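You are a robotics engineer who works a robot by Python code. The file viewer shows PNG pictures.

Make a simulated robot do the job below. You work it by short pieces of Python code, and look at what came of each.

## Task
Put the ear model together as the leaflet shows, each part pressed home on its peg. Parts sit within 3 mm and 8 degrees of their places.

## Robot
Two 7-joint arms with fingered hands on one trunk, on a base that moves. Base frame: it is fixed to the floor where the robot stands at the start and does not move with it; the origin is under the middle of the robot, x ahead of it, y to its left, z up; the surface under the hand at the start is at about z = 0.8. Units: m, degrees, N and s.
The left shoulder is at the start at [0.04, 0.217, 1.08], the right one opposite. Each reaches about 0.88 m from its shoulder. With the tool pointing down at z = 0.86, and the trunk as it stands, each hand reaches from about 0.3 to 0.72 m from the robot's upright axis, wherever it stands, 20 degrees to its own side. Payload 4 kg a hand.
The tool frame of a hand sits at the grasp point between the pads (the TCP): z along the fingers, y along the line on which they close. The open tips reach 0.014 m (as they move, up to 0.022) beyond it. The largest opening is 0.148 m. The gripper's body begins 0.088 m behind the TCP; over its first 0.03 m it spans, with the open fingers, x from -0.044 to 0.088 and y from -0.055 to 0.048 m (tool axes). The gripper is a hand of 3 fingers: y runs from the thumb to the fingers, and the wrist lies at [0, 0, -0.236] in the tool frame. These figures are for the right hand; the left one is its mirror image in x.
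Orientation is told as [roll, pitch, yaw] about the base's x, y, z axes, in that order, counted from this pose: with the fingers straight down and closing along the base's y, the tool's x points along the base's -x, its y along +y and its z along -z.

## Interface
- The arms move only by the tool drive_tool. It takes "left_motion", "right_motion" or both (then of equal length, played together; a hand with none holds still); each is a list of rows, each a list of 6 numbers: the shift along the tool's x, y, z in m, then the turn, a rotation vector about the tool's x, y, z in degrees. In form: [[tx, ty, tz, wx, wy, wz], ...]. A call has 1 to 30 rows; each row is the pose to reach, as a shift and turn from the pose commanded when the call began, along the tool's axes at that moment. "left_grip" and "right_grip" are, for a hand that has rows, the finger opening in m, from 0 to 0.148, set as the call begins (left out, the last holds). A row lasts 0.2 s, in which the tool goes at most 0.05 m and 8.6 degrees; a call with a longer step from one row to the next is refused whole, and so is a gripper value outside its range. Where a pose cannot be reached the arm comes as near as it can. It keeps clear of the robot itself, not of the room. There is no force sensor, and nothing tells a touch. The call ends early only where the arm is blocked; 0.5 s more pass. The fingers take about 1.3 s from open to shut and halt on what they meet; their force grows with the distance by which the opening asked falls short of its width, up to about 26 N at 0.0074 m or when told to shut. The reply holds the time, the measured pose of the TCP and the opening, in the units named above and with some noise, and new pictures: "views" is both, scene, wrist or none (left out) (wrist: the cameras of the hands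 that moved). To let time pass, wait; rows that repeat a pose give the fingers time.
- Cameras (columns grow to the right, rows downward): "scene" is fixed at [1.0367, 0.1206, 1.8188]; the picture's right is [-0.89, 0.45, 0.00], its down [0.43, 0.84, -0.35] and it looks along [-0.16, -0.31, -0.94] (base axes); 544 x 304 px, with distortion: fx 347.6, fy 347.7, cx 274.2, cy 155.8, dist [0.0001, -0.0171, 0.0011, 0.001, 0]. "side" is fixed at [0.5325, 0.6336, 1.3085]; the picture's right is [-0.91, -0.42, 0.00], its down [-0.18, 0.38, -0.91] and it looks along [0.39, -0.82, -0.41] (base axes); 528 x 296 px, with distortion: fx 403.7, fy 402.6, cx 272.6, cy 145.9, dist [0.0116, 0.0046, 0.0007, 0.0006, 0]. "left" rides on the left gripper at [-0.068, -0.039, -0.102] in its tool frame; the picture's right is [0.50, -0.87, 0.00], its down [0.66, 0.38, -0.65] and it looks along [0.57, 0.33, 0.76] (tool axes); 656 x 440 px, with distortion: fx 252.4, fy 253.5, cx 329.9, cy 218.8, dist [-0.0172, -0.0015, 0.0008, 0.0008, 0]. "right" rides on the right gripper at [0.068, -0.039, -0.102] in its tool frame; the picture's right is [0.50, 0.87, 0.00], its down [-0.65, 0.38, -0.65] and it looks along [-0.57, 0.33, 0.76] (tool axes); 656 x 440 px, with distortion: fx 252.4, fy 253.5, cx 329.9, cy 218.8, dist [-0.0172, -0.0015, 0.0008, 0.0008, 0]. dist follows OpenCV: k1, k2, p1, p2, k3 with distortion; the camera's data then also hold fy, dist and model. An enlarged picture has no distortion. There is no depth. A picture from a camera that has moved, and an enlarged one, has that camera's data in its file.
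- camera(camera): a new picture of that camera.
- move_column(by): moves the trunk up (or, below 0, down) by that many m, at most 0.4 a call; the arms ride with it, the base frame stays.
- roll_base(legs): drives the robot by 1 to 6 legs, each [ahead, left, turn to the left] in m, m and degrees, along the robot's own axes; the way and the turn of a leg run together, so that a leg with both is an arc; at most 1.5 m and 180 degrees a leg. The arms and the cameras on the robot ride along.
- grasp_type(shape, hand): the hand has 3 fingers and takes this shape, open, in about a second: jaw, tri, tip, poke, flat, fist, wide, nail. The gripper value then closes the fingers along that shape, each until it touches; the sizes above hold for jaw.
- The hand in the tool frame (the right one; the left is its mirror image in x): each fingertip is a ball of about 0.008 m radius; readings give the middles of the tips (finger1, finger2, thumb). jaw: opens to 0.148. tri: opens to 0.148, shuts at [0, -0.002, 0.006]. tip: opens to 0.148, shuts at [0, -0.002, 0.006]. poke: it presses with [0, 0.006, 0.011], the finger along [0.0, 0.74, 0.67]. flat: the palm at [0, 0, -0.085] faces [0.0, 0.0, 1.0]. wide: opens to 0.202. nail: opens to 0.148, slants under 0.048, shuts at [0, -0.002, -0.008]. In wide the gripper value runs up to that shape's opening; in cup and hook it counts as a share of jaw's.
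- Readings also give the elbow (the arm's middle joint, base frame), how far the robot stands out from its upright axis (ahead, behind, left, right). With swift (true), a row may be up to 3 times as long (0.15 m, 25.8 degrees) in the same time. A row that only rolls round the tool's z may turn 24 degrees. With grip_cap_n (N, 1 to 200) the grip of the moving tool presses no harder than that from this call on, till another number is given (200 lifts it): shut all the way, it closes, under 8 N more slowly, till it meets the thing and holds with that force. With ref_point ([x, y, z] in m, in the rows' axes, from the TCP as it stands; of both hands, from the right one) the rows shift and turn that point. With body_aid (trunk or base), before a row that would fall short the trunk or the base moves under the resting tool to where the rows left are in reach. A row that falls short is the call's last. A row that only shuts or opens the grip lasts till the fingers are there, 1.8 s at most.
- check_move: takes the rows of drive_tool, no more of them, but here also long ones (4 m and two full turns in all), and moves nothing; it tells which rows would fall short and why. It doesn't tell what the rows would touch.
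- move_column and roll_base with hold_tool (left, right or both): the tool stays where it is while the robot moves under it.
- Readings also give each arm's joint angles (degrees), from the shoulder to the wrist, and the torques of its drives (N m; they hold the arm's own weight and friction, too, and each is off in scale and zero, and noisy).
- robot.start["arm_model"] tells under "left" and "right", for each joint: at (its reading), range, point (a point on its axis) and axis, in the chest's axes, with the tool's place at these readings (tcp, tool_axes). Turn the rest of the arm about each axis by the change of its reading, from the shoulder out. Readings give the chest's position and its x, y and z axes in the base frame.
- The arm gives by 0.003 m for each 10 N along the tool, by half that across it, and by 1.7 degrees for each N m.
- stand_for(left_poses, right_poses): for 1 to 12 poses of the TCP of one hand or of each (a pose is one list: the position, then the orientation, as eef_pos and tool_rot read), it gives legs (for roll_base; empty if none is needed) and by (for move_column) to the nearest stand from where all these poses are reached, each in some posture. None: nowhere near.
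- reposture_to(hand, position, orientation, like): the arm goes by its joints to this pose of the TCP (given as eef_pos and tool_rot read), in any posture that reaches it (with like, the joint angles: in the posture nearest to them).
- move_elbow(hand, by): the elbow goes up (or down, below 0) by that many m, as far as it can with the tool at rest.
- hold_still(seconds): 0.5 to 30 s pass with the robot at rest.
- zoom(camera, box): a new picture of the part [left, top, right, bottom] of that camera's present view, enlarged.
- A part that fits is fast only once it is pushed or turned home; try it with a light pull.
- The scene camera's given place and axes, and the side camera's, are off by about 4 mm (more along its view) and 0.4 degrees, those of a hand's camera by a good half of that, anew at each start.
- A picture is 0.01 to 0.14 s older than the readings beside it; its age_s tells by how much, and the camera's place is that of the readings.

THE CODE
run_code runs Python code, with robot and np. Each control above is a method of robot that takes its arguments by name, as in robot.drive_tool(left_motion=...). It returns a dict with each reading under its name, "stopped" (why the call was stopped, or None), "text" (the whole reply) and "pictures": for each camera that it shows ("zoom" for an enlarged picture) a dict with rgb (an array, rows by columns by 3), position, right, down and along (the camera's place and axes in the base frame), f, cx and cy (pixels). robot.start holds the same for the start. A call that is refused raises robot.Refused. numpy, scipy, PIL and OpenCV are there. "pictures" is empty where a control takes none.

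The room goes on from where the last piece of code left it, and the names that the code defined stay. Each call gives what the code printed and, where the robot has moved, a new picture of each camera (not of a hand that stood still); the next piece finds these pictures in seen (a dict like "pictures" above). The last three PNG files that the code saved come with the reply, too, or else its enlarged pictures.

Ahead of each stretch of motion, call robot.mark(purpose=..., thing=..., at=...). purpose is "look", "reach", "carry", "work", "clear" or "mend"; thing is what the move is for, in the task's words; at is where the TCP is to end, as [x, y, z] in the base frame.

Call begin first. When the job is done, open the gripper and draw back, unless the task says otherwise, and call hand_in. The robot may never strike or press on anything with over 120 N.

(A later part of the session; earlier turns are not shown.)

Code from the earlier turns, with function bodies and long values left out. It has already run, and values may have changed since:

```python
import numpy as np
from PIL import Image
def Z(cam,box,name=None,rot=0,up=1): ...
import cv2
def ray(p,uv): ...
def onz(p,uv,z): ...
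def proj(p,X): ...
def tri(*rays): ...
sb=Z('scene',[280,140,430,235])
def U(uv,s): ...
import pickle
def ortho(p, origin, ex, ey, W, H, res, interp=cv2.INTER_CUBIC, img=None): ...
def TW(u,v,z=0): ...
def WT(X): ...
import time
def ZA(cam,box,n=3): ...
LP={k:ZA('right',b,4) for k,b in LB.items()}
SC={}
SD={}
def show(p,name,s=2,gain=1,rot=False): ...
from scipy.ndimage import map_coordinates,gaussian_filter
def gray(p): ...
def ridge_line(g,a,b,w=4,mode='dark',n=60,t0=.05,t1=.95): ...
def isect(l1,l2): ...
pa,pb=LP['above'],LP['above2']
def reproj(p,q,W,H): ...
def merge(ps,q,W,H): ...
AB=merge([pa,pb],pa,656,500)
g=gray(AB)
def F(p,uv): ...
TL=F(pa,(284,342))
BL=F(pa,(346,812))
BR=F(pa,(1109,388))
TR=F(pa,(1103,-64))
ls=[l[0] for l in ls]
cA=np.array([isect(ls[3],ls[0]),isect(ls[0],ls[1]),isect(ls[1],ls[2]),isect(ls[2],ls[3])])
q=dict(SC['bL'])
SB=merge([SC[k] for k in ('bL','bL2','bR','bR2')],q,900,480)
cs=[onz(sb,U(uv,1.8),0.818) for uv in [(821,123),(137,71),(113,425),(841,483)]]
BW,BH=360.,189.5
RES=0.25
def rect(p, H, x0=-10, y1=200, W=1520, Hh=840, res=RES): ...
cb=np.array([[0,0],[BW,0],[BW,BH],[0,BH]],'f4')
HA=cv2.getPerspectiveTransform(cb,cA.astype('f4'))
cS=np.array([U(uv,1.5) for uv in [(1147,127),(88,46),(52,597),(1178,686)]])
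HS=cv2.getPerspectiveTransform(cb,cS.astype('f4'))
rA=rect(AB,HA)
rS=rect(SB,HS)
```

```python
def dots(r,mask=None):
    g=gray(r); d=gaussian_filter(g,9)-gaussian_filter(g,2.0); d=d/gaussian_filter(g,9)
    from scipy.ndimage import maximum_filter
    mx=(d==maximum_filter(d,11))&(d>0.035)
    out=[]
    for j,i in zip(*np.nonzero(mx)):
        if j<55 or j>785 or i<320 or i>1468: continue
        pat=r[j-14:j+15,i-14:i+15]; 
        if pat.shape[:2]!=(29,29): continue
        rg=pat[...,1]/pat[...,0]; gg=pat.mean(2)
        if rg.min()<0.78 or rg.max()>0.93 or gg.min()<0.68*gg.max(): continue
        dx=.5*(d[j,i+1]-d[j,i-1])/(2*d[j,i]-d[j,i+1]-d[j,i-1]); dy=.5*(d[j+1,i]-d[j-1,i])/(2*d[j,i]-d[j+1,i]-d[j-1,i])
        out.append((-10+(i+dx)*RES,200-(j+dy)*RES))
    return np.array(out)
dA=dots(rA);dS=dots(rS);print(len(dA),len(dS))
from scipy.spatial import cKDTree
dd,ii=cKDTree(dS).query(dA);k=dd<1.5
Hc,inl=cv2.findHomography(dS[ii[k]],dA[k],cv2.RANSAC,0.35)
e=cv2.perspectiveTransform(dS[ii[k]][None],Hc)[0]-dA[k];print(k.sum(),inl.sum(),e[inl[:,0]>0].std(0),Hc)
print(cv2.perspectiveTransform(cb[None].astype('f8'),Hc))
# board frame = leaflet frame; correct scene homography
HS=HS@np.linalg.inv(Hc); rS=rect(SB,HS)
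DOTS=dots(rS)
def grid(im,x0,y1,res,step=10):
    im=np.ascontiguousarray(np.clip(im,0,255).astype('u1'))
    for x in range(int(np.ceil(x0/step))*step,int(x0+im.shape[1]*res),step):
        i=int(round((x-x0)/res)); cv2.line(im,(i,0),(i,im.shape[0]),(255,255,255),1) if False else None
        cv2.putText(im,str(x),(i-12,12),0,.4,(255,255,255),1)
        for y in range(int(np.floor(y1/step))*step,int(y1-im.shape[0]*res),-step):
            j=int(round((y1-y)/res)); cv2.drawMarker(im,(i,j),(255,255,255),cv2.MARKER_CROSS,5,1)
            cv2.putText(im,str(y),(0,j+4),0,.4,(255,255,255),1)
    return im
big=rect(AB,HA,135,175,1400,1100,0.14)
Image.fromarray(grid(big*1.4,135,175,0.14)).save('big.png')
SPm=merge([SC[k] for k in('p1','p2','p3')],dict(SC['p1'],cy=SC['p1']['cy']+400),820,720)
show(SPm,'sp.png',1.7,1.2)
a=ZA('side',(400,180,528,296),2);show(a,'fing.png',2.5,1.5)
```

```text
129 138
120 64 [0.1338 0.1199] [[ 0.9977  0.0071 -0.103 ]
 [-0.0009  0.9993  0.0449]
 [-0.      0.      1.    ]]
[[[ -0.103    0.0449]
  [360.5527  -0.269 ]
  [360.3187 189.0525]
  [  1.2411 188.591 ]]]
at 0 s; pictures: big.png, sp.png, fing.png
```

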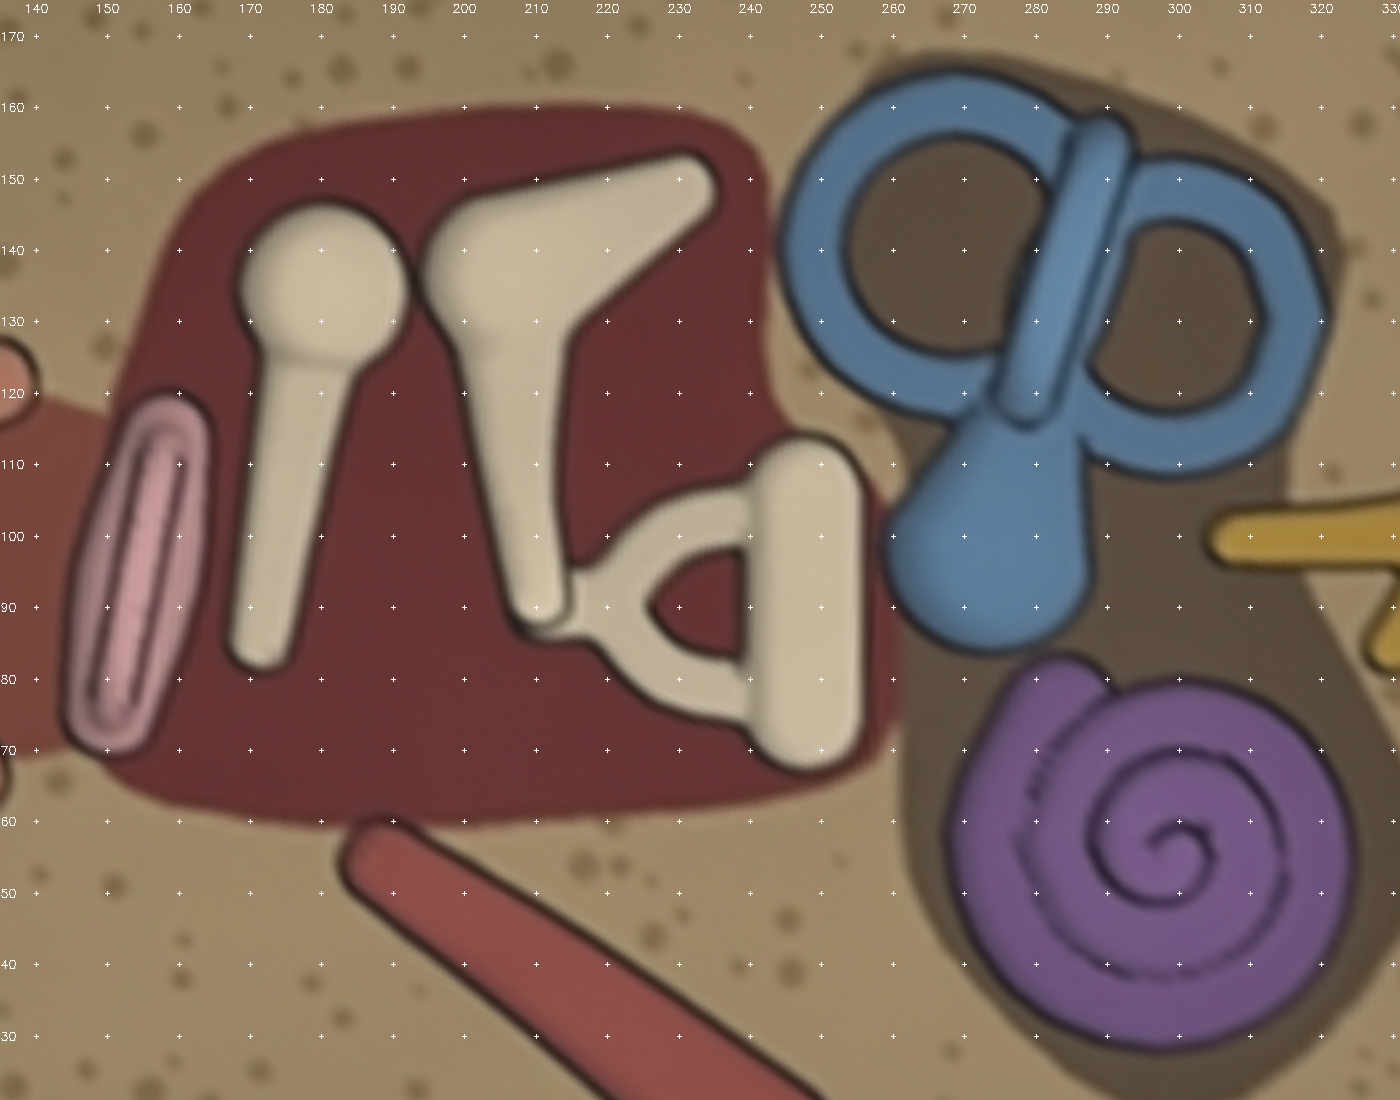

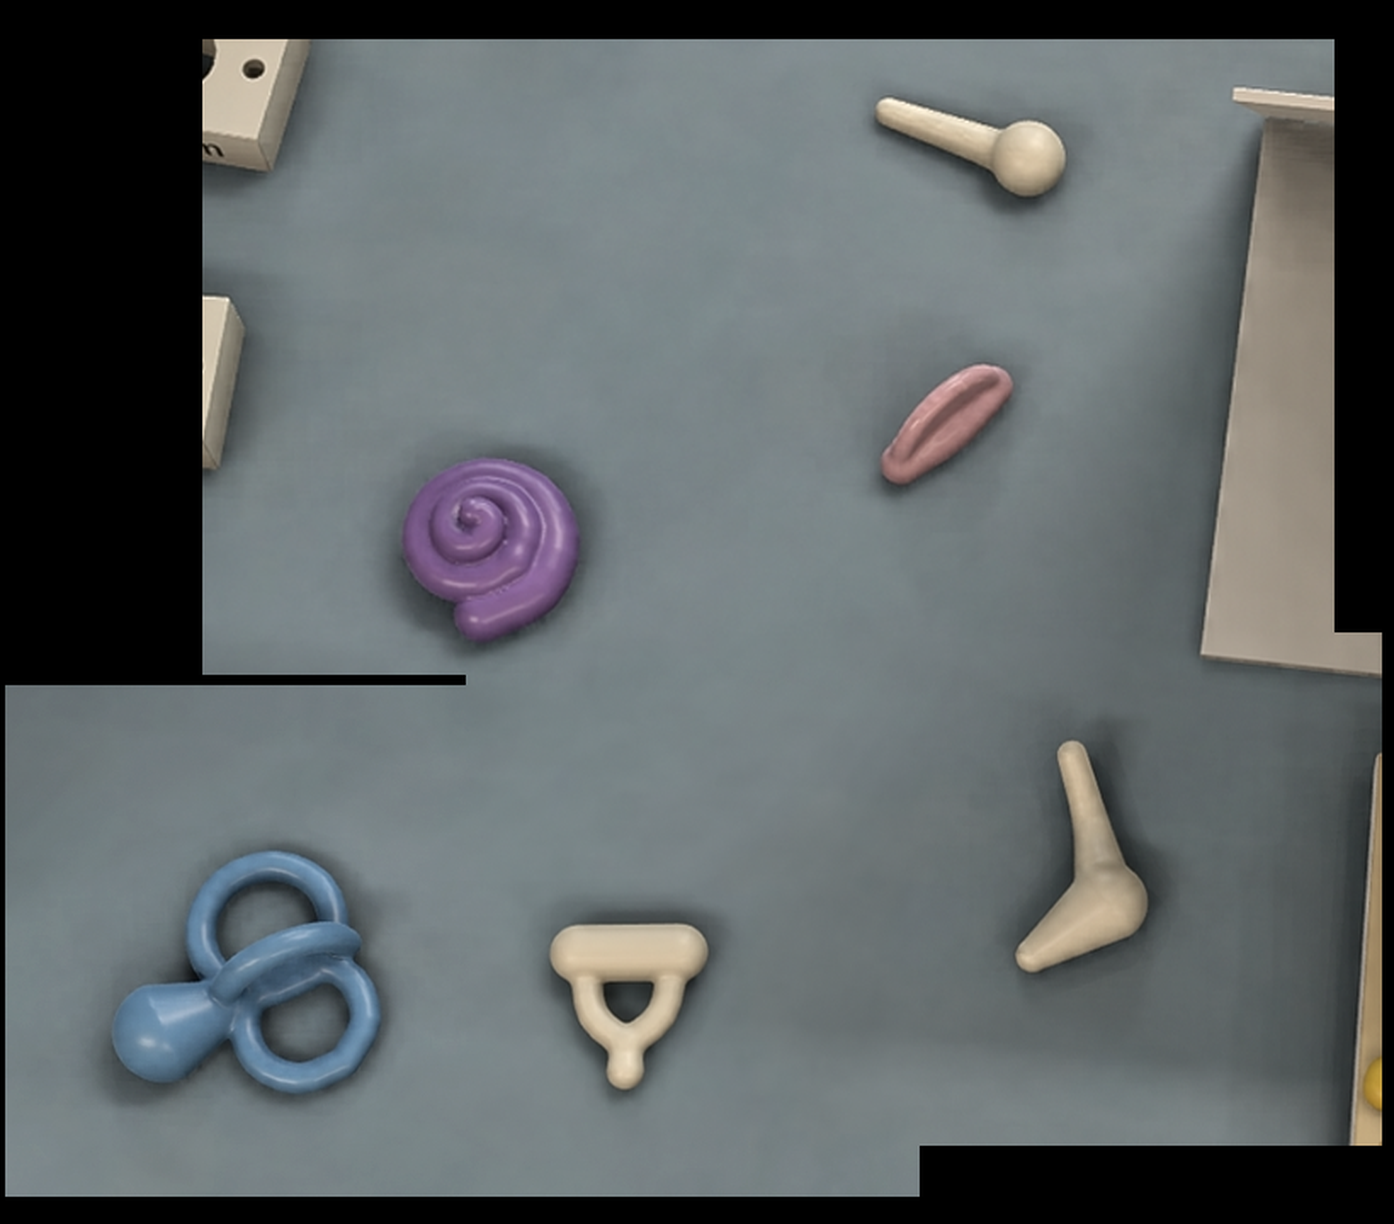

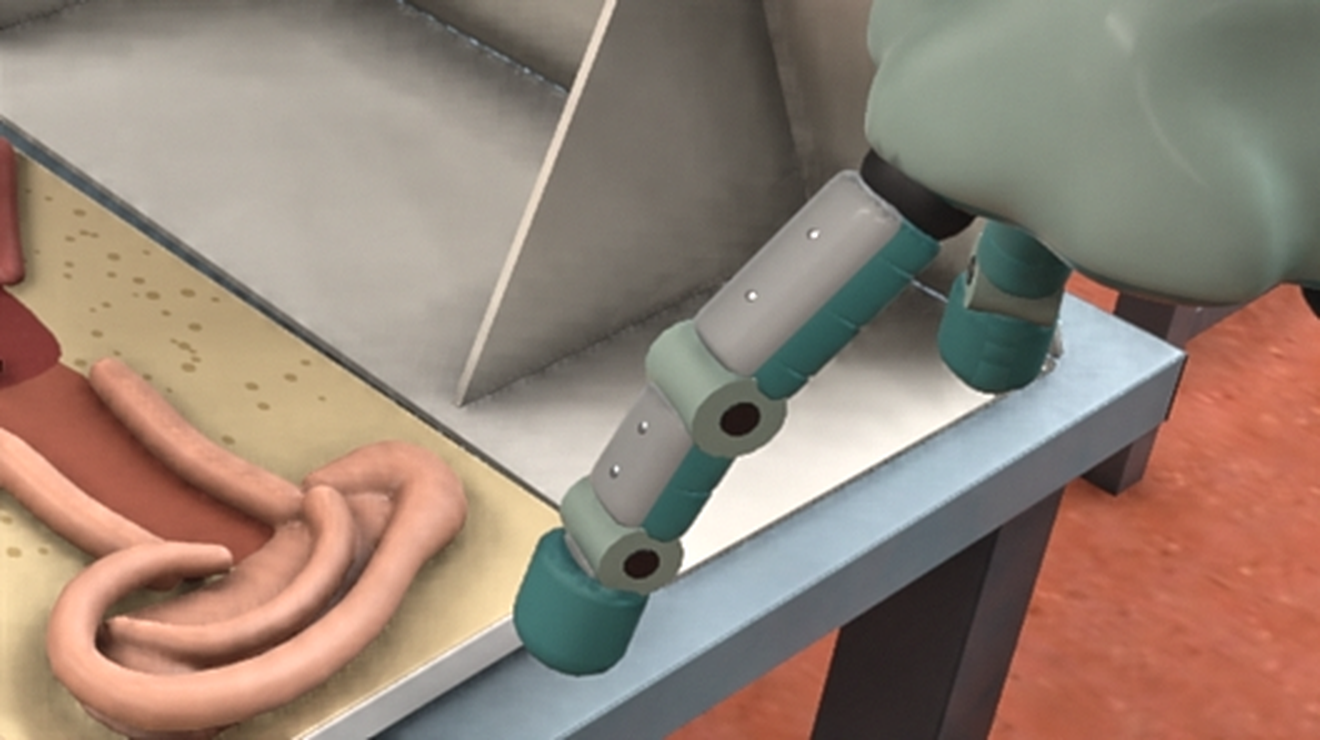

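```python
lib='''
import numpy as np, cv2
from scipy.interpolate import CubicSpline
from scipy.ndimage import map_coordinates,gaussian_filter
from scipy.spatial.transform import Rotation as Rot
from scipy.optimize import least_squares
def chain(c,kind,step=1.2,n=None):
    c=np.asarray(c,float)
    if len(c)==1: return c
    t=np.linspace(0,len(c)-1,n)
    if kind=='l' or len(c)==2: return np.stack([np.interp(t,np.arange(len(c)),c[:,k]) for k in range(4)],1)
    return CubicSpline(np.arange(len(c)),c)(t)
def mk(kind,c):
    c=np.array(c,float); L=np.linalg.norm(np.diff(c[:,:3],axis=0),axis=1).sum() if len(c)>1 else 0
    k=len(c)-1
    return dict(kind=kind,c=c,n=(int(np.ceil(L/1.3/k))*k+1) if k else 1)
def spheres(m): return np.vstack([chain(h['c'],h['kind'],n=h['n']) for h in m])
def raysdf(sp,o,d,cut=True):
    # o,d in the part's frame (mm); least distance of each ray from the part
    o=np.broadcast_to(o,d.shape)
    C=sp[:,:3]
    t=d@C.T-(o*d).sum(1)[:,None]
    d2=(C*C).sum(1)[None]-2*o@C.T+(o*o).sum(1)[:,None]-t*t
    if cut:
        tm=np.where(d[:,2]<-1e-6,-o[:,2]/np.minimum(d[:,2],-1e-6),1e9)[:,None]
        d2=d2+np.maximum(t-tm,0)**2
    return (np.sqrt(np.maximum(d2,0))-sp[None,:,3]).min(1)
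def pdirs(p,uv):
    x=(uv[:,0]-p['cx'])/p['f'];y=(uv[:,1]-p['cy'])/p.get('fy',p['f'])
    if p.get('dist') is not None:
        K=np.array([[p['f'],0,p['cx']],[0,p.get('fy',p['f']),p['cy']],[0,0,1.]])
        x,y=cv2.undistortPoints(uv[:,None].astype('f8'),K,np.array(p['dist'],float))[:,0].T
    d=p['along']+x[:,None]*p['right']+y[:,None]*p['down']
    return d/np.linalg.norm(d,axis=1)[:,None]
def prays(p,uv,R,t):
    # pose R,t: part frame -> world (m); result in part frame, mm
    if p.get('ortho'):
        o=np.c_[p['x0']+uv[:,0]*p['res']-p['peg'][0],p['y1']-uv[:,1]*p['res']-p['peg'][1],np.full(len(uv),200.)]
        return o,np.tile([0,0,-1.],(len(uv),1))
    return (np.asarray(p['position'])-t)@R*1000,pdirs(p,uv)@R
def pproj(p,X,R,t):
    if p.get('ortho'):
        return np.c_[(X[:,0]+p['peg'][0]-p['x0'])/p['res'],(p['y1']-X[:,1]-p['peg'][1])/p['res']],np.full(len(X),1/p['res'])
    W=X/1000@R.T+t-p['position'];z=W@p['along']
    return np.c_[W@p['right']/z*p['f']+p['cx'],W@p['down']/z*p.get('fy',p['f'])+p['cy']],p['f']/z/1000
def outline(p,sp,R,t,spacing=1.0,cut=True):
    c,s=pproj(p,sp[:,:3],R,t);r=sp[:,3]*s*1.5+4;s=np.median(s)
    H,W=p['rgb'].shape[:2]
    u0,v0=np.maximum((c-r[:,None]).min(0),0);u1,v1=np.minimum((c+r[:,None]).max(0),[W-1,H-1])
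    if u1-u0<4 or v1-v0<4: return np.zeros((0,2)),np.zeros((0,2)),s
    st=max(1,0.6*s);uu=np.arange(u0,u1,st);vv=np.arange(v0,v1,st)
    G=np.stack(np.meshgrid(uu,vv),-1).reshape(-1,2)
    f=lambda q:raysdf(sp,*prays(p,q,R,t),cut)
    D=np.concatenate([f(G[i:i+8000]) for i in range(0,len(G),8000)]).reshape(len(vv),len(uu))
    cs,_=cv2.findContours((D<0).astype('u1'),cv2.RETR_LIST,cv2.CHAIN_APPROX_NONE)
    if not cs: return np.zeros((0,2)),np.zeros((0,2)),s
    k=max(1,int(round(spacing*s/st)))
    q=np.vstack([x[::k,0] for x in cs]).astype(float)
    q=q[(q[:,0]>0)&(q[:,1]>0)&(q[:,0]<len(uu)-1)&(q[:,1]<len(vv)-1)]*st+[u0,v0]
    if len(q)==0: return np.zeros((0,2)),np.zeros((0,2)),s
    for it in range(3):
        v=f(q);g=np.c_[f(q+[.3,0])-f(q-[.3,0]),f(q+[0,.3])-f(q-[0,.3])]/.6;n=np.linalg.norm(g,axis=1)+1e-9
        q=q-g/n[:,None]*np.clip(v/n,-2*st,2*st)[:,None]
    ok=np.abs(f(q))<0.05
    return q[ok],(g/n[:,None])[ok],s
def sample(im,q):
    return cv2.remap(im,q[...,0].astype('f4'),q[...,1].astype('f4'),cv2.INTER_CUBIC,borderMode=cv2.BORDER_REPLICATE)
def edges(p,q,n,s,w=2.0,inside=None,outside=None,minc=8):
    if len(q)==0: return q
    im=p['rgb'].astype('f4');ds=0.25
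    wp=max(w*s,2.5);ss=np.arange(-wp-3,wp+3.01,ds);tn=np.c_[-n[:,1],n[:,0]]
    P=q[:,None]+ss[None,:,None]*n[:,None]
    V=np.mean([sample(im,P+k*tn[:,None]) for k in(-1,0,1)],0)
    if p.get('ortho'):
        g=V.mean(2);sc=gaussian_filter(g,(0,5/ds),order=(0,2))*1500
    else:
        sc=np.linalg.norm(gaussian_filter(V,(0,0.9/ds,0),order=(0,1,0)),axis=2)/ds*2.5
    lm=np.zeros_like(sc,bool);lm[:,1:-1]=(sc[:,1:-1]>=sc[:,2:])&(sc[:,1:-1]>sc[:,:-2])
    sc2=sc*lm*(np.abs(ss)<=wp)*np.exp(-.5*(ss/wp/0.9)**2)
    k=int(3/ds)
    if inside is not None:
        I=inside(V);sc2[:,k:]*=I[:,:-k];sc2[:,:-k]*=np.where(I[:,k:],0.35,1)
    i=np.clip(sc2.argmax(1),1,len(ss)-2);a=np.arange(len(q))
    ok=sc2[a,i]>minc
    den=2*sc[a,i]-sc[a,i+1]-sc[a,i-1];off=.5*(sc[a,i+1]-sc[a,i-1])/np.where(np.abs(den)<1e-9,1,den)
    e=q+n*(ss[i]+np.clip(off,-1,1)*ds)[:,None]
    if outside is not None: ok&=outside(sample(im,(e+4*n)[:,None])[:,0])
    H,W=im.shape[:2];ok&=(e[:,0]>4)&(e[:,1]>4)&(e[:,0]<W-5)&(e[:,1]<H-5)
    return e[ok]
def Rz(a): return Rot.from_euler('z',a,degrees=True).as_matrix()
def overlay(p,items,size=600,gain=1.3,crop=True):
    # items: list of (points,colour)
    im=np.clip(p['rgb'].astype('f4')*gain,0,255).astype('u1');H,W=im.shape[:2]
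    A=np.vstack([i[0] for i in items])
    if crop and len(A):
        c=(A.min(0)+A.max(0))/2;h=(A.max(0)-A.min(0)).max()*.6+4
    else: c=np.array([W/2,H/2]);h=max(W,H)/2
    k=size/2/h;M=np.array([[k,0,size/2-k*c[0]],[0,k,size/2-k*c[1]]])
    o=cv2.warpAffine(im,M,(size,size),flags=cv2.INTER_CUBIC)
    for q,col in items:
        for x in q*k+M[:,2]: cv2.circle(o,(int(x[0]*8),int(x[1]*8)),10,col,-1,cv2.LINE_AA,3)
    return o
'''
open('lib.py','w').write(lib);exec(lib)
PEG={'coch':(298.5,56.0),'canal':(273.4,97.7),'stap':(247.8,90.7),'drum':(154.1,94.9),'incus':(205.5,136.2),'mall':(180.4,134.7)}
def ring(cx,cy,R,z,r,n=12): return [(cx+R*np.cos(a),cy+R*np.sin(a),z,r) for a in np.linspace(0,2*np.pi,n+1)]
M={}
M['mall']=[mk('l',[(180.4,134.7,10,12)]),mk('s',[(179.5,131,8,7),(175.5,108,6,5.3),(171.7,85.4,4.4,4.3)])]
M['incus']=[mk('l',[(205.5,136.2,10,11.8),(230.8,148.8,5,4.8)]),mk('s',[(206,133,9,8.5),(207.2,117,10,6.4),(208.4,103,14,5.1),(210.3,91.7,17,4.4)])]
M['stap']=[mk('l',[(247.6,106,7,8.2),(248,75.3,7,8.2)]),mk('s',[(245,103,6,4.5),(232,101.8,5,4.5),(224.6,96.6,5,4.5),(220,90.6,5,4.5)]),mk('s',[(245,78,6,4.5),(232,79.2,5,4.5),(224.6,84.4,5,4.5),(220,90.6,5,4.5)]),mk('l',[(220,90.6,5,4.5),(211.5,90.6,5,5.2)])]
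dv=np.array([0.214,0.977]);dc=np.array(PEG['drum'])
M['drum']=[mk('s',[(*(dc+20*dv),5,5.9),(*(dc+10*dv),6,7.3),(*dc,6.5,7.8),(*(dc-10*dv),6,7.3),(*(dc-20*dv),5,5.9)]),mk('s',[(*(dc+19.5*np.cos(a)*dv),7+18*np.sin(a),3.3) for a in np.linspace(0,np.pi,7)])]
M['canal']=[mk('l',[(273.4,97.7,11,14.2),(279,118,6,7.3)]),mk('s',ring(268.7,141,20.1,4,4.5)),mk('s',ring(298.8,130.8,18,4,4.4)),mk('s',[(283.7-5.3*np.cos(a),137.2-17.7*np.cos(a),7+18*np.sin(a),4.4) for a in np.linspace(0,np.pi,7)])]
sp_=[(283.4,77.4,5.5,6.2)]
for k in range(0,21):
    a=np.radians(150+45*k);f=k/20
    rho=np.interp(k,[0,1,3,5,7,9,11,13,15,17,20],[24.5,23.6,21.5,19.3,16.5,14,11.5,9.3,7,5,2.5])
    sp_.append((298.5+rho*np.cos(a),56+rho*np.sin(a),np.interp(k,[0,4,8,14,20],[6,7,11,19,28]),np.interp(k,[0,8,20],[7,6,3])))
M['coch']=[mk('s',sp_)]
for k in M:
    for h in M[k]: h['c'][:,:2]-=PEG[k]
FILL={k:np.zeros((0,4)) for k in M}
FILL['drum']=np.array([(*(x*dv),z,1.5) for x in np.arange(-18,18.1,1.8) for z in np.arange(8,24,1.8) if (x/19)**2+((z-7)/17)**2<1])
FILL['coch']=np.array([(0,0,6,17),(0,0,14,10),(0,0,20,5.)])
def SPH(k,m=None): return np.vstack([spheres(M[k] if m is None else m),FILL[k]])
SDm=merge([SD['p1'],SD['p2']],SD['p1'],930,360)
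ZT=0.8
def guess(p,s,a,b,za,zb,loc):
    A=onz(p,U(a,s),ZT+za/1e3);B=onz(p,U(b,s),ZT+zb/1e3)
    yaw=np.degrees(np.arctan2(*(B-A)[1::-1])-np.arctan2(loc[1],loc[0]));return np.array([A[0],A[1],ZT,yaw])
PP={'mall':guess(SPm,1.7,(1029,158),(889,110),10,4,(-8.7,-49.3)),'incus':guess(SPm,1.7,(1110,903),(1031,957),10,5,(25.3,12.6)),
'stap':guess(SPm,1.7,(629,952),(625,1071),7,5,(-36,0)),'drum':guess(SPm,1.7,(947,425),(899,467),6,5,dv),
'canal':guess(SPm,1.7,(160,1033),(268,925),11,4,(25.4,33.1)),'coch':guess(SPm,1.7,(485,541),(476,620),6,6,(-15,21.4))}
for k in PP: print(k,PP[k],WT(PP[k][:3]),(PP[k][3]+32.7-1.1+180)%360-180)
def LV(k): return dict(ortho=True,rgb=big,x0=135,y1=175,res=.14,peg=PEG[k])
rows=[]
for p in (None,SPm,SDm):
    rows.append(np.hstack([overlay(p or LV(k),[(outline(p or LV(k),SPH(k),Rz(PP[k][3]),PP[k][:3],2)[0],(255,255,0))],260) for k in M]))
Image.fromarray(np.vstack(rows)).save('ov.png')
```

```text
mall [ 0.8098 -0.4259  0.8    48.1854] [0.51   0.0627 0.8   ] 79.78543297697718
incus [  0.9004  -0.1873   0.8    -20.4691] [0.4573 0.3125 0.8   ] 11.130884151305793
stap [   1.0346   -0.2396    0.8    -116.3118] [0.5985 0.341  0.8   ] -84.71179537736822
drum [  0.8744  -0.3537   0.8    -61.0477] [0.5253 0.1584 0.8   ] -29.447657610993076
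canal [   1.1678   -0.278     0.8    -206.5955] [0.7314 0.3807 0.8   ] -174.99553138743178
coch [  1.0199  -0.383    0.8    -64.1803] [0.6637 0.2124 0.8   ] -32.58029721552043
at 0 s; pictures: ov.png
```

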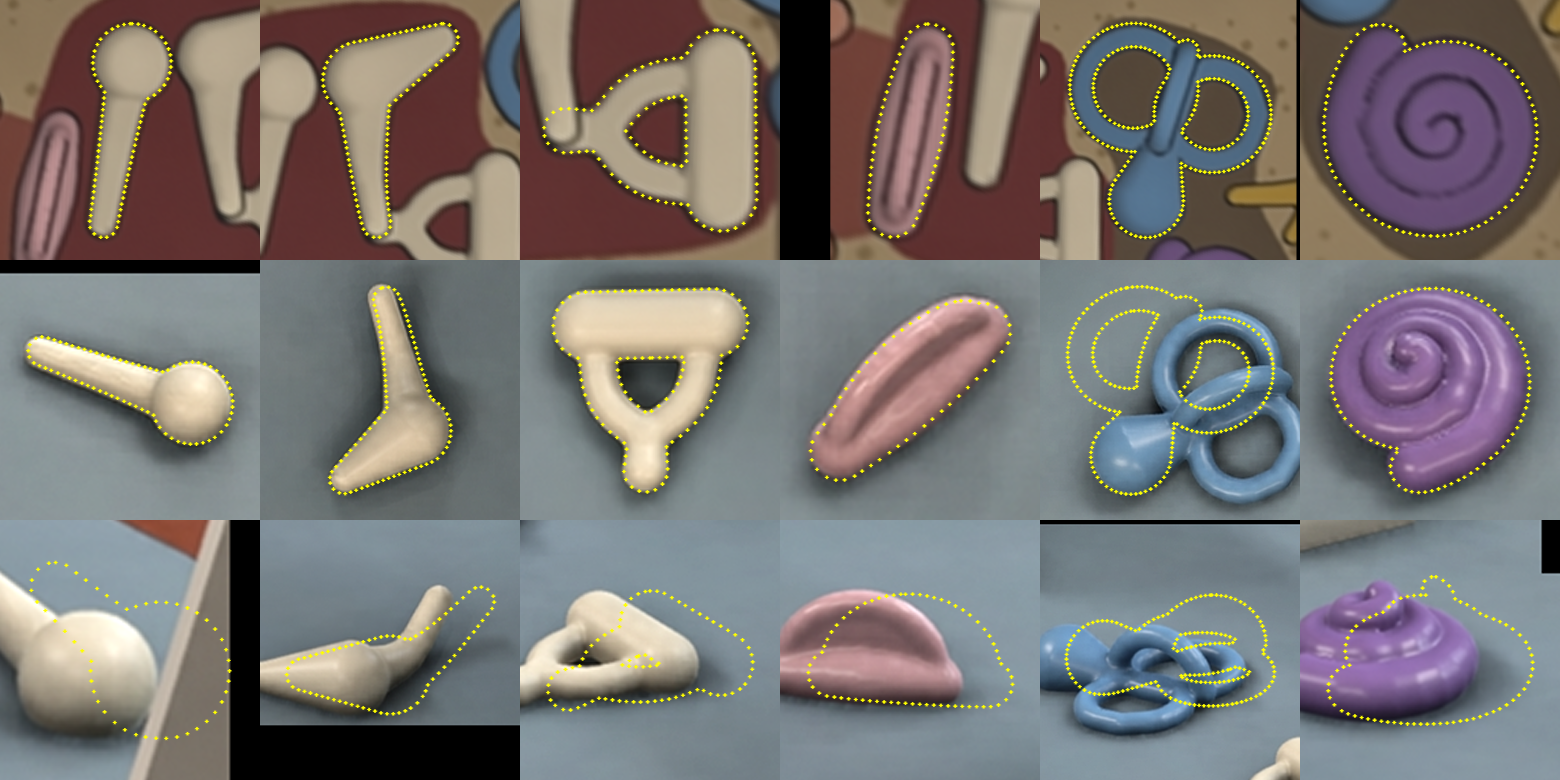

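```python
PP['canal']=guess(SPm,1.7,(160,1033),(268,925),11,4,(-4.7,43.3))
INS={'coch':lambda V:((V[...,0]+V[...,2])/2-V[...,1])>0.10*V.mean(-1),
'canal':lambda V:(V[...,2]-V[...,0])>0.33*V.mean(-1),
'drum':lambda V:((V[...,0]-V[...,1])>0.12*V.mean(-1))&(V[...,1]>0.5*V[...,0])&(V[...,2]>0.88*V[...,1]),
'cream':lambda V:((V[...,0]-V[...,2])>0.04*V.mean(-1))&(V[...,1]>0.8*V[...,0])&(V[...,2]>0.62*V[...,0])}
for k in('mall','incus','stap'): INS[k]=INS['cream']
import copy
M0=copy.deepcopy(M)
def setp(m,x):
    m=copy.deepcopy(m);i=0
    for h in m:
        n=h['c'].size;h['c']=x[i:i+n].reshape(-1,4);i+=n
    return m
def getp(m): return np.concatenate([h['c'].ravel() for h in m])
def fitshape(k,views,iters=((3,0),(3,0),(2,1),(1.2,1)),sig=(0.6,0.6,2.5,0.5),m0=None):
    # views: list of [p,R,t,free]; free: string of pose freedoms: xyz = shift, w = yaw, rp = tilts
    x0=getp(m0 or M0[k]);x=getp(M[k]);sg=np.tile(sig,len(x0)//4).astype(float)
    sg[:2]=0.3
    for w,shape in iters:
        sp=SPH(k,setp(M[k],x));E=[]
        for p,R,t,fr in views:
            q,n,s=outline(p,sp,R,t,1.2)
            E.append(edges(p,q,n,s,1.2 if p.get('ortho') else w,None if p.get('ortho') else INS[k]))
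        nf=[len(v[3]) for v in views]
        def poses(z):
            out=[];i=0
            for p,R,t,fr in views:
                dd=dict(zip(fr,z[i:i+len(fr)]));i+=len(fr)
                out.append((Rot.from_rotvec(np.radians([dd.get(a,0) for a in 'rpw'])).as_matrix()@R,t+np.array([dd.get(a,0) for a in 'xyz'])/1e3))
            return out
        def res(z):
            xx=z[sum(nf):] if shape else x
            sp=SPH(k,setp(M[k],xx));r=[]
            for (p,_,_,_),(R,t),e in zip(views,poses(z),E):
                if len(e): r.append((raysdf(sp,*prays(p,e,R,t))-(0.1 if p.get('ortho') else 0))/0.2)
            if shape: r.append((xx-x0)/sg)
            return np.concatenate(r)
        z=least_squares(res,np.r_[np.zeros(sum(nf)),x if shape else []],loss='soft_l1',max_nfev=12,diff_step=None).x
        for v,(R,t) in zip(views,poses(z)): v[1],v[2]=R,t
        if shape: x=z[sum(nf):]
    M[k]=setp(M[k],x);sp=SPH(k)
    print(k,[(len(e),round(float(np.median(np.abs(raysdf(sp,*prays(v[0],e,v[1],v[2]))))),3)) for v,e in zip(views,E)])
    return E
VW={};cols=[]
t0=time.time()
for k in M:
    off=np.array([0.0115,0.007,0])*(1.15 if k in('canal','stap') else 1.)
    VW[k]=[[LV(k),np.eye(3),np.zeros(3),''],[SPm,Rz(PP[k][3]),PP[k][:3].copy(),'xyw'],[SDm,Rz(PP[k][3]),PP[k][:3]+off,'xy']]
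    E=fitshape(k,VW[k],iters=((4,0),(3,0)))
    VW[k][2][1]=VW[k][1][1]
    E=fitshape(k,VW[k],iters=((2.5,1),(1.5,1)))
    cols.append(np.vstack([overlay(v[0],[(e,(255,0,0)),(outline(v[0],SPH(k),v[1],v[2],2)[0],(255,255,0))],300) for v,e in zip(VW[k],E)]))
    print(VW[k][2][2]-VW[k][1][2],time.time()-t0)
Image.fromarray(np.hstack(cols)).save('ov.png')
```

```text
mall [(106, 0.368), (115, 0.191), (72, 0.44)]
mall [(121, 0.213), (115, 0.132), (73, 0.098)]
[0.0123 0.0048 0.    ] 1.438504934310913
incus [(135, 0.341), (135, 0.221), (101, 0.344)]
incus [(138, 0.273), (136, 0.136), (93, 0.079)]
[0.0114 0.0063 0.    ] 3.3492422103881836
stap [(142, 0.364), (157, 0.185), (112, 0.134)]
stap [(149, 0.235), (157, 0.148), (99, 0.067)]
[0.0134 0.0049 0.    ] 7.151822566986084
drum [(64, 0.331), (80, 0.103), (99, 0.436)]
drum [(85, 0.125), (80, 0.092), (99, 0.062)]
[0.0112 0.0069 0.    ] 11.55098295211792
canal [(341, 0.204), (330, 0.502), (243, 0.279)]
canal [(344, 0.148), (313, 0.169), (235, 0.119)]
[0.0148 0.0048 0.    ] 33.32712411880493
coch [(137, 0.252), (127, 0.257), (116, 0.349)]
coch [(134, 0.091), (119, 0.097), (113, 0.086)]
[0.0125 0.0061 0.    ] 38.95131301879883
at 0 s; pictures: ov.png
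```

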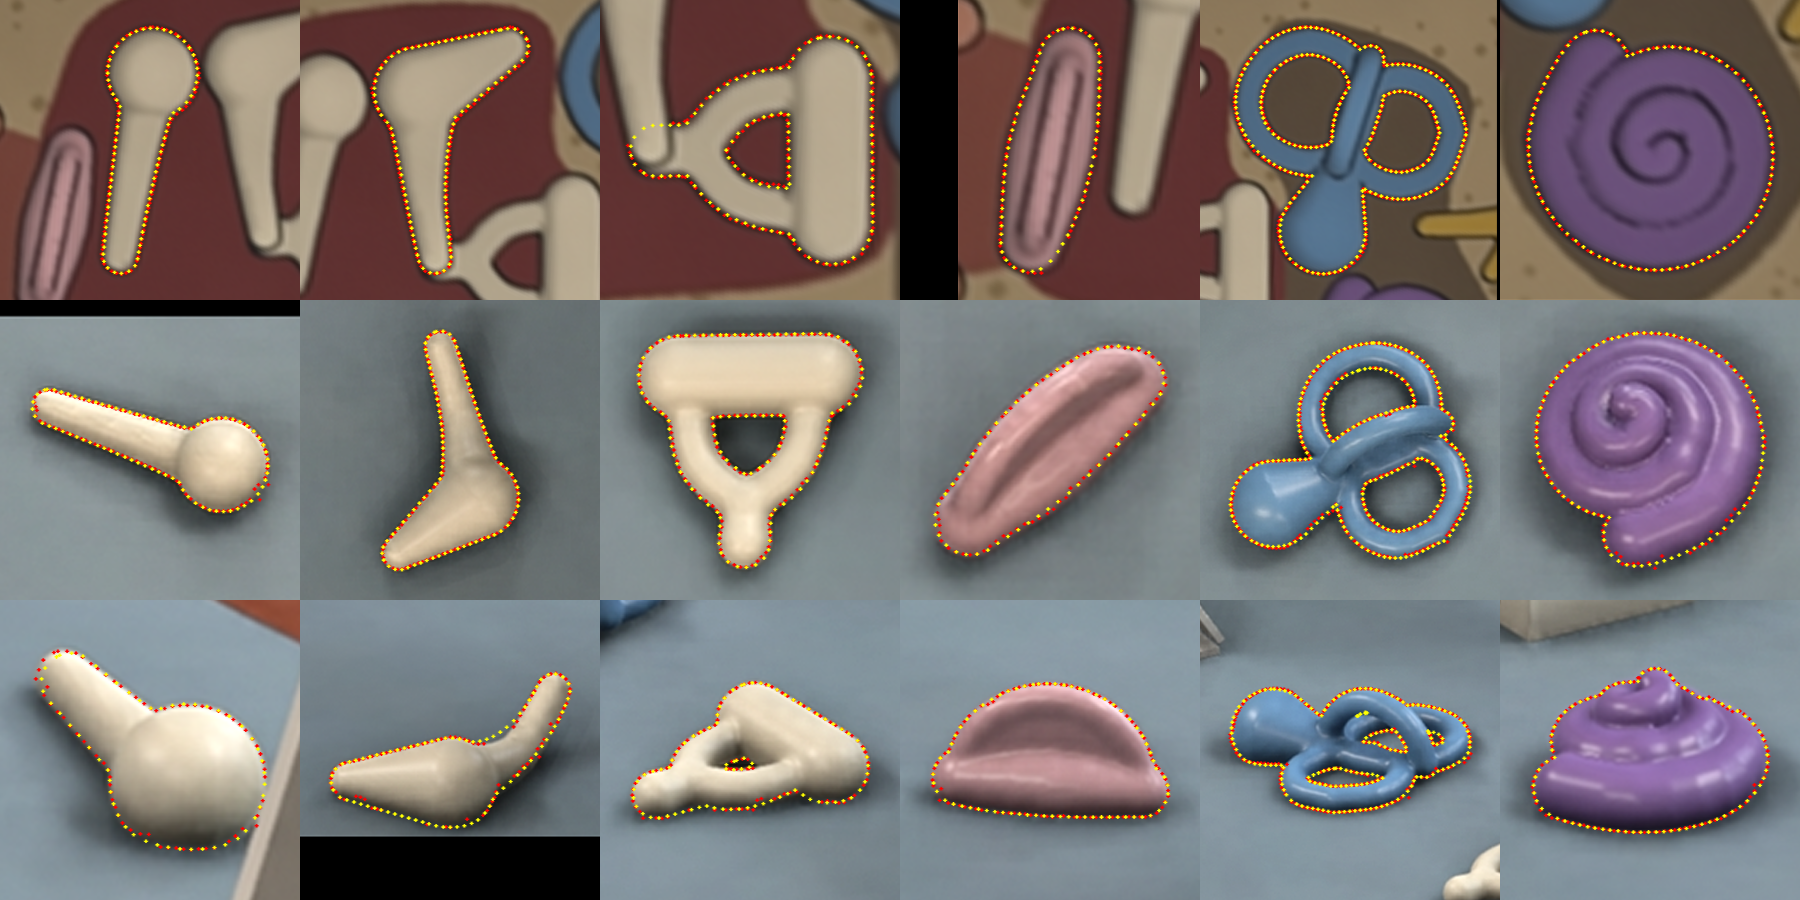

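```python
np.set_printoptions(precision=2,suppress=True,linewidth=170)
for k in M:
    R,t=VW[k][1][1:3]; PP[k]=np.r_[t,np.degrees(np.arctan2(R[1,0],R[0,0]))]
    print(k,np.round(PP[k],4).tolist())
    for h in M[k]: print('  ',np.round(h['c'],1).tolist())
np.set_printoptions(precision=4,suppress=True,linewidth=170)
a=ZA('scene',(400,20,544,230),1);show(a,'col.png',2.5,1.6);colp=a
a=ZA('scene',(455,135,544,230),2);show(a,'lh.png',2.5,1.3)
a=ZA('left',(420,70,600,250),2);show(a,'lf.png',2,1.3);lfp=a
```

```text
mall [0.8097, -0.4274, 0.8, 49.2293]
   [[-0.1, -0.0, 7.5, 12.0]]
   [[-0.6, -3.7, 6.0, 7.5], [-5.1, -26.2, 3.6, 5.8], [-8.7, -49.1, 2.8, 4.7]]
incus [0.9001, -0.1889, 0.8, -18.5029]
   [[0.2, 0.3, 8.0, 11.8], [25.0, 12.4, 4.1, 4.9]]
   [[1.2, -3.6, 8.3, 9.6], [1.5, -19.8, 6.6, 6.2], [2.9, -33.9, 9.8, 5.0], [4.7, -44.5, 16.7, 4.4]]
stap [1.0348, -0.2402, 0.8, -116.5162]
   [[-0.4, 14.6, 5.9, 8.6], [-0.1, -15.2, 5.8, 8.6]]
   [[-2.6, 12.5, 4.1, 4.7], [-15.6, 11.0, 4.2, 4.6], [-22.6, 6.6, 4.2, 4.7], [-27.8, -0.2, 4.1, 5.1]]
   [[-2.7, -12.9, 9.1, 5.4], [-15.7, -11.5, 5.1, 4.4], [-22.9, -6.9, 4.1, 4.5], [-28.0, -0.1, 6.3, 4.3]]
   [[-27.1, -0.2, 3.5, 5.3], [-36.3, -0.3, 4.3, 5.2]]
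drum [0.8744, -0.3545, 0.8, -59.805]
   [[4.2, 19.1, 6.2, 6.2], [2.4, 9.9, 6.7, 7.9], [0.4, -0.1, 7.6, 8.9], [-1.8, -10.8, 7.1, 8.1], [-4.4, -19.8, 5.6, 5.8]]
   [[4.2, 19.0, 7.2, 3.3], [3.5, 16.8, 16.8, 3.3], [1.7, 9.7, 23.9, 3.3], [-0.7, 0.2, 27.2, 3.0], [-3.3, -9.9, 24.3, 3.2], [-4.8, -16.5, 17.2, 3.3], [-4.2, -19.6, 8.1, 3.6]]
canal [1.168, -0.2796, 0.8, 107.7281]
   [[0.0, 0.1, 7.8, 14.2], [6.1, 19.9, 6.0, 6.5]]
   [[14.8, 43.0, 3.9, 4.7], [11.9, 53.2, 3.3, 4.6], [5.6, 59.8, 3.4, 4.4], [-4.8, 63.0, 2.0, 4.5], [-14.5, 60.0, 4.0, 4.4], [-21.2, 53.4, 4.3, 4.2], [-24.6, 43.6, 4.1, 4.2], [-21.9, 33.0, 3.4, 3.8], [-14.6, 26.1, 3.1, 4.2], [-4.9, 23.0, 2.4, 4.7], [5.8, 25.5, 3.0, 4.7], [11.1, 33.3, 4.4, 5.4], [15.5, 43.1, 5.0, 4.4]]
   [[43.1, 32.8, 3.6, 4.4], [39.7, 42.8, 3.7, 4.3], [34.3, 48.3, 3.6, 4.4], [25.5, 50.8, 3.9, 4.5], [16.4, 48.2, 4.1, 4.7], [10.3, 42.2, 3.1, 4.2], [7.9, 32.9, 3.6, 4.7], [9.8, 23.6, 4.3, 4.8], [15.9, 17.8, 4.2, 4.4], [25.7, 15.0, 5.0, 4.5], [35.1, 17.8, 3.4, 4.5], [40.1, 23.9, 3.2, 4.3], [43.2, 32.9, 3.4, 4.1]]
   [[5.0, 21.7, 7.2, 4.4], [5.6, 24.2, 16.1, 4.7], [8.1, 30.7, 22.8, 4.5], [10.5, 38.7, 25.5, 4.0], [14.0, 47.8, 22.9, 4.4], [15.6, 54.1, 15.8, 4.6], [15.9, 57.1, 5.0, 4.3]]
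coch [1.0202, -0.382, 0.8, -64.0196]
   [[-15.0, 20.0, 7.4, 7.4], [-21.9, 11.8, 6.4, 6.0], [-22.8, -5.2, 7.3, 7.0], [-10.7, -19.3, 7.7, 6.6], [5.7, -20.6, 9.4, 6.2], [17.6, -10.3, 9.6, 6.4], [18.5, 4.9, 10.7, 6.3], [8.9, 15.5, 11.6, 6.5], [-4.2, 16.1, 11.9, 6.2], [-13.2, 7.5, 12.3, 6.0], [-13.5, -3.6, 11.9, 5.8], [-6.4, -11.0, 14.0, 5.5], [3.0, -11.1, 14.4, 5.3], [9.1, -5.0, 18.2, 5.0], [9.0, 2.3, 19.1, 4.8], [4.1, 7.3, 20.5, 4.7], [-1.8, 6.9, 21.3, 4.4], [-5.2, 3.0, 21.7, 4.0], [-4.8, -1.4, 23.8, 3.8], [-2.1, -3.4, 24.1, 3.4], [0.9, -3.2, 26.3, 3.1], [2.1, -0.6, 26.7, 3.3]]
at 0 s; pictures: col.png, lh.png, lf.png
```

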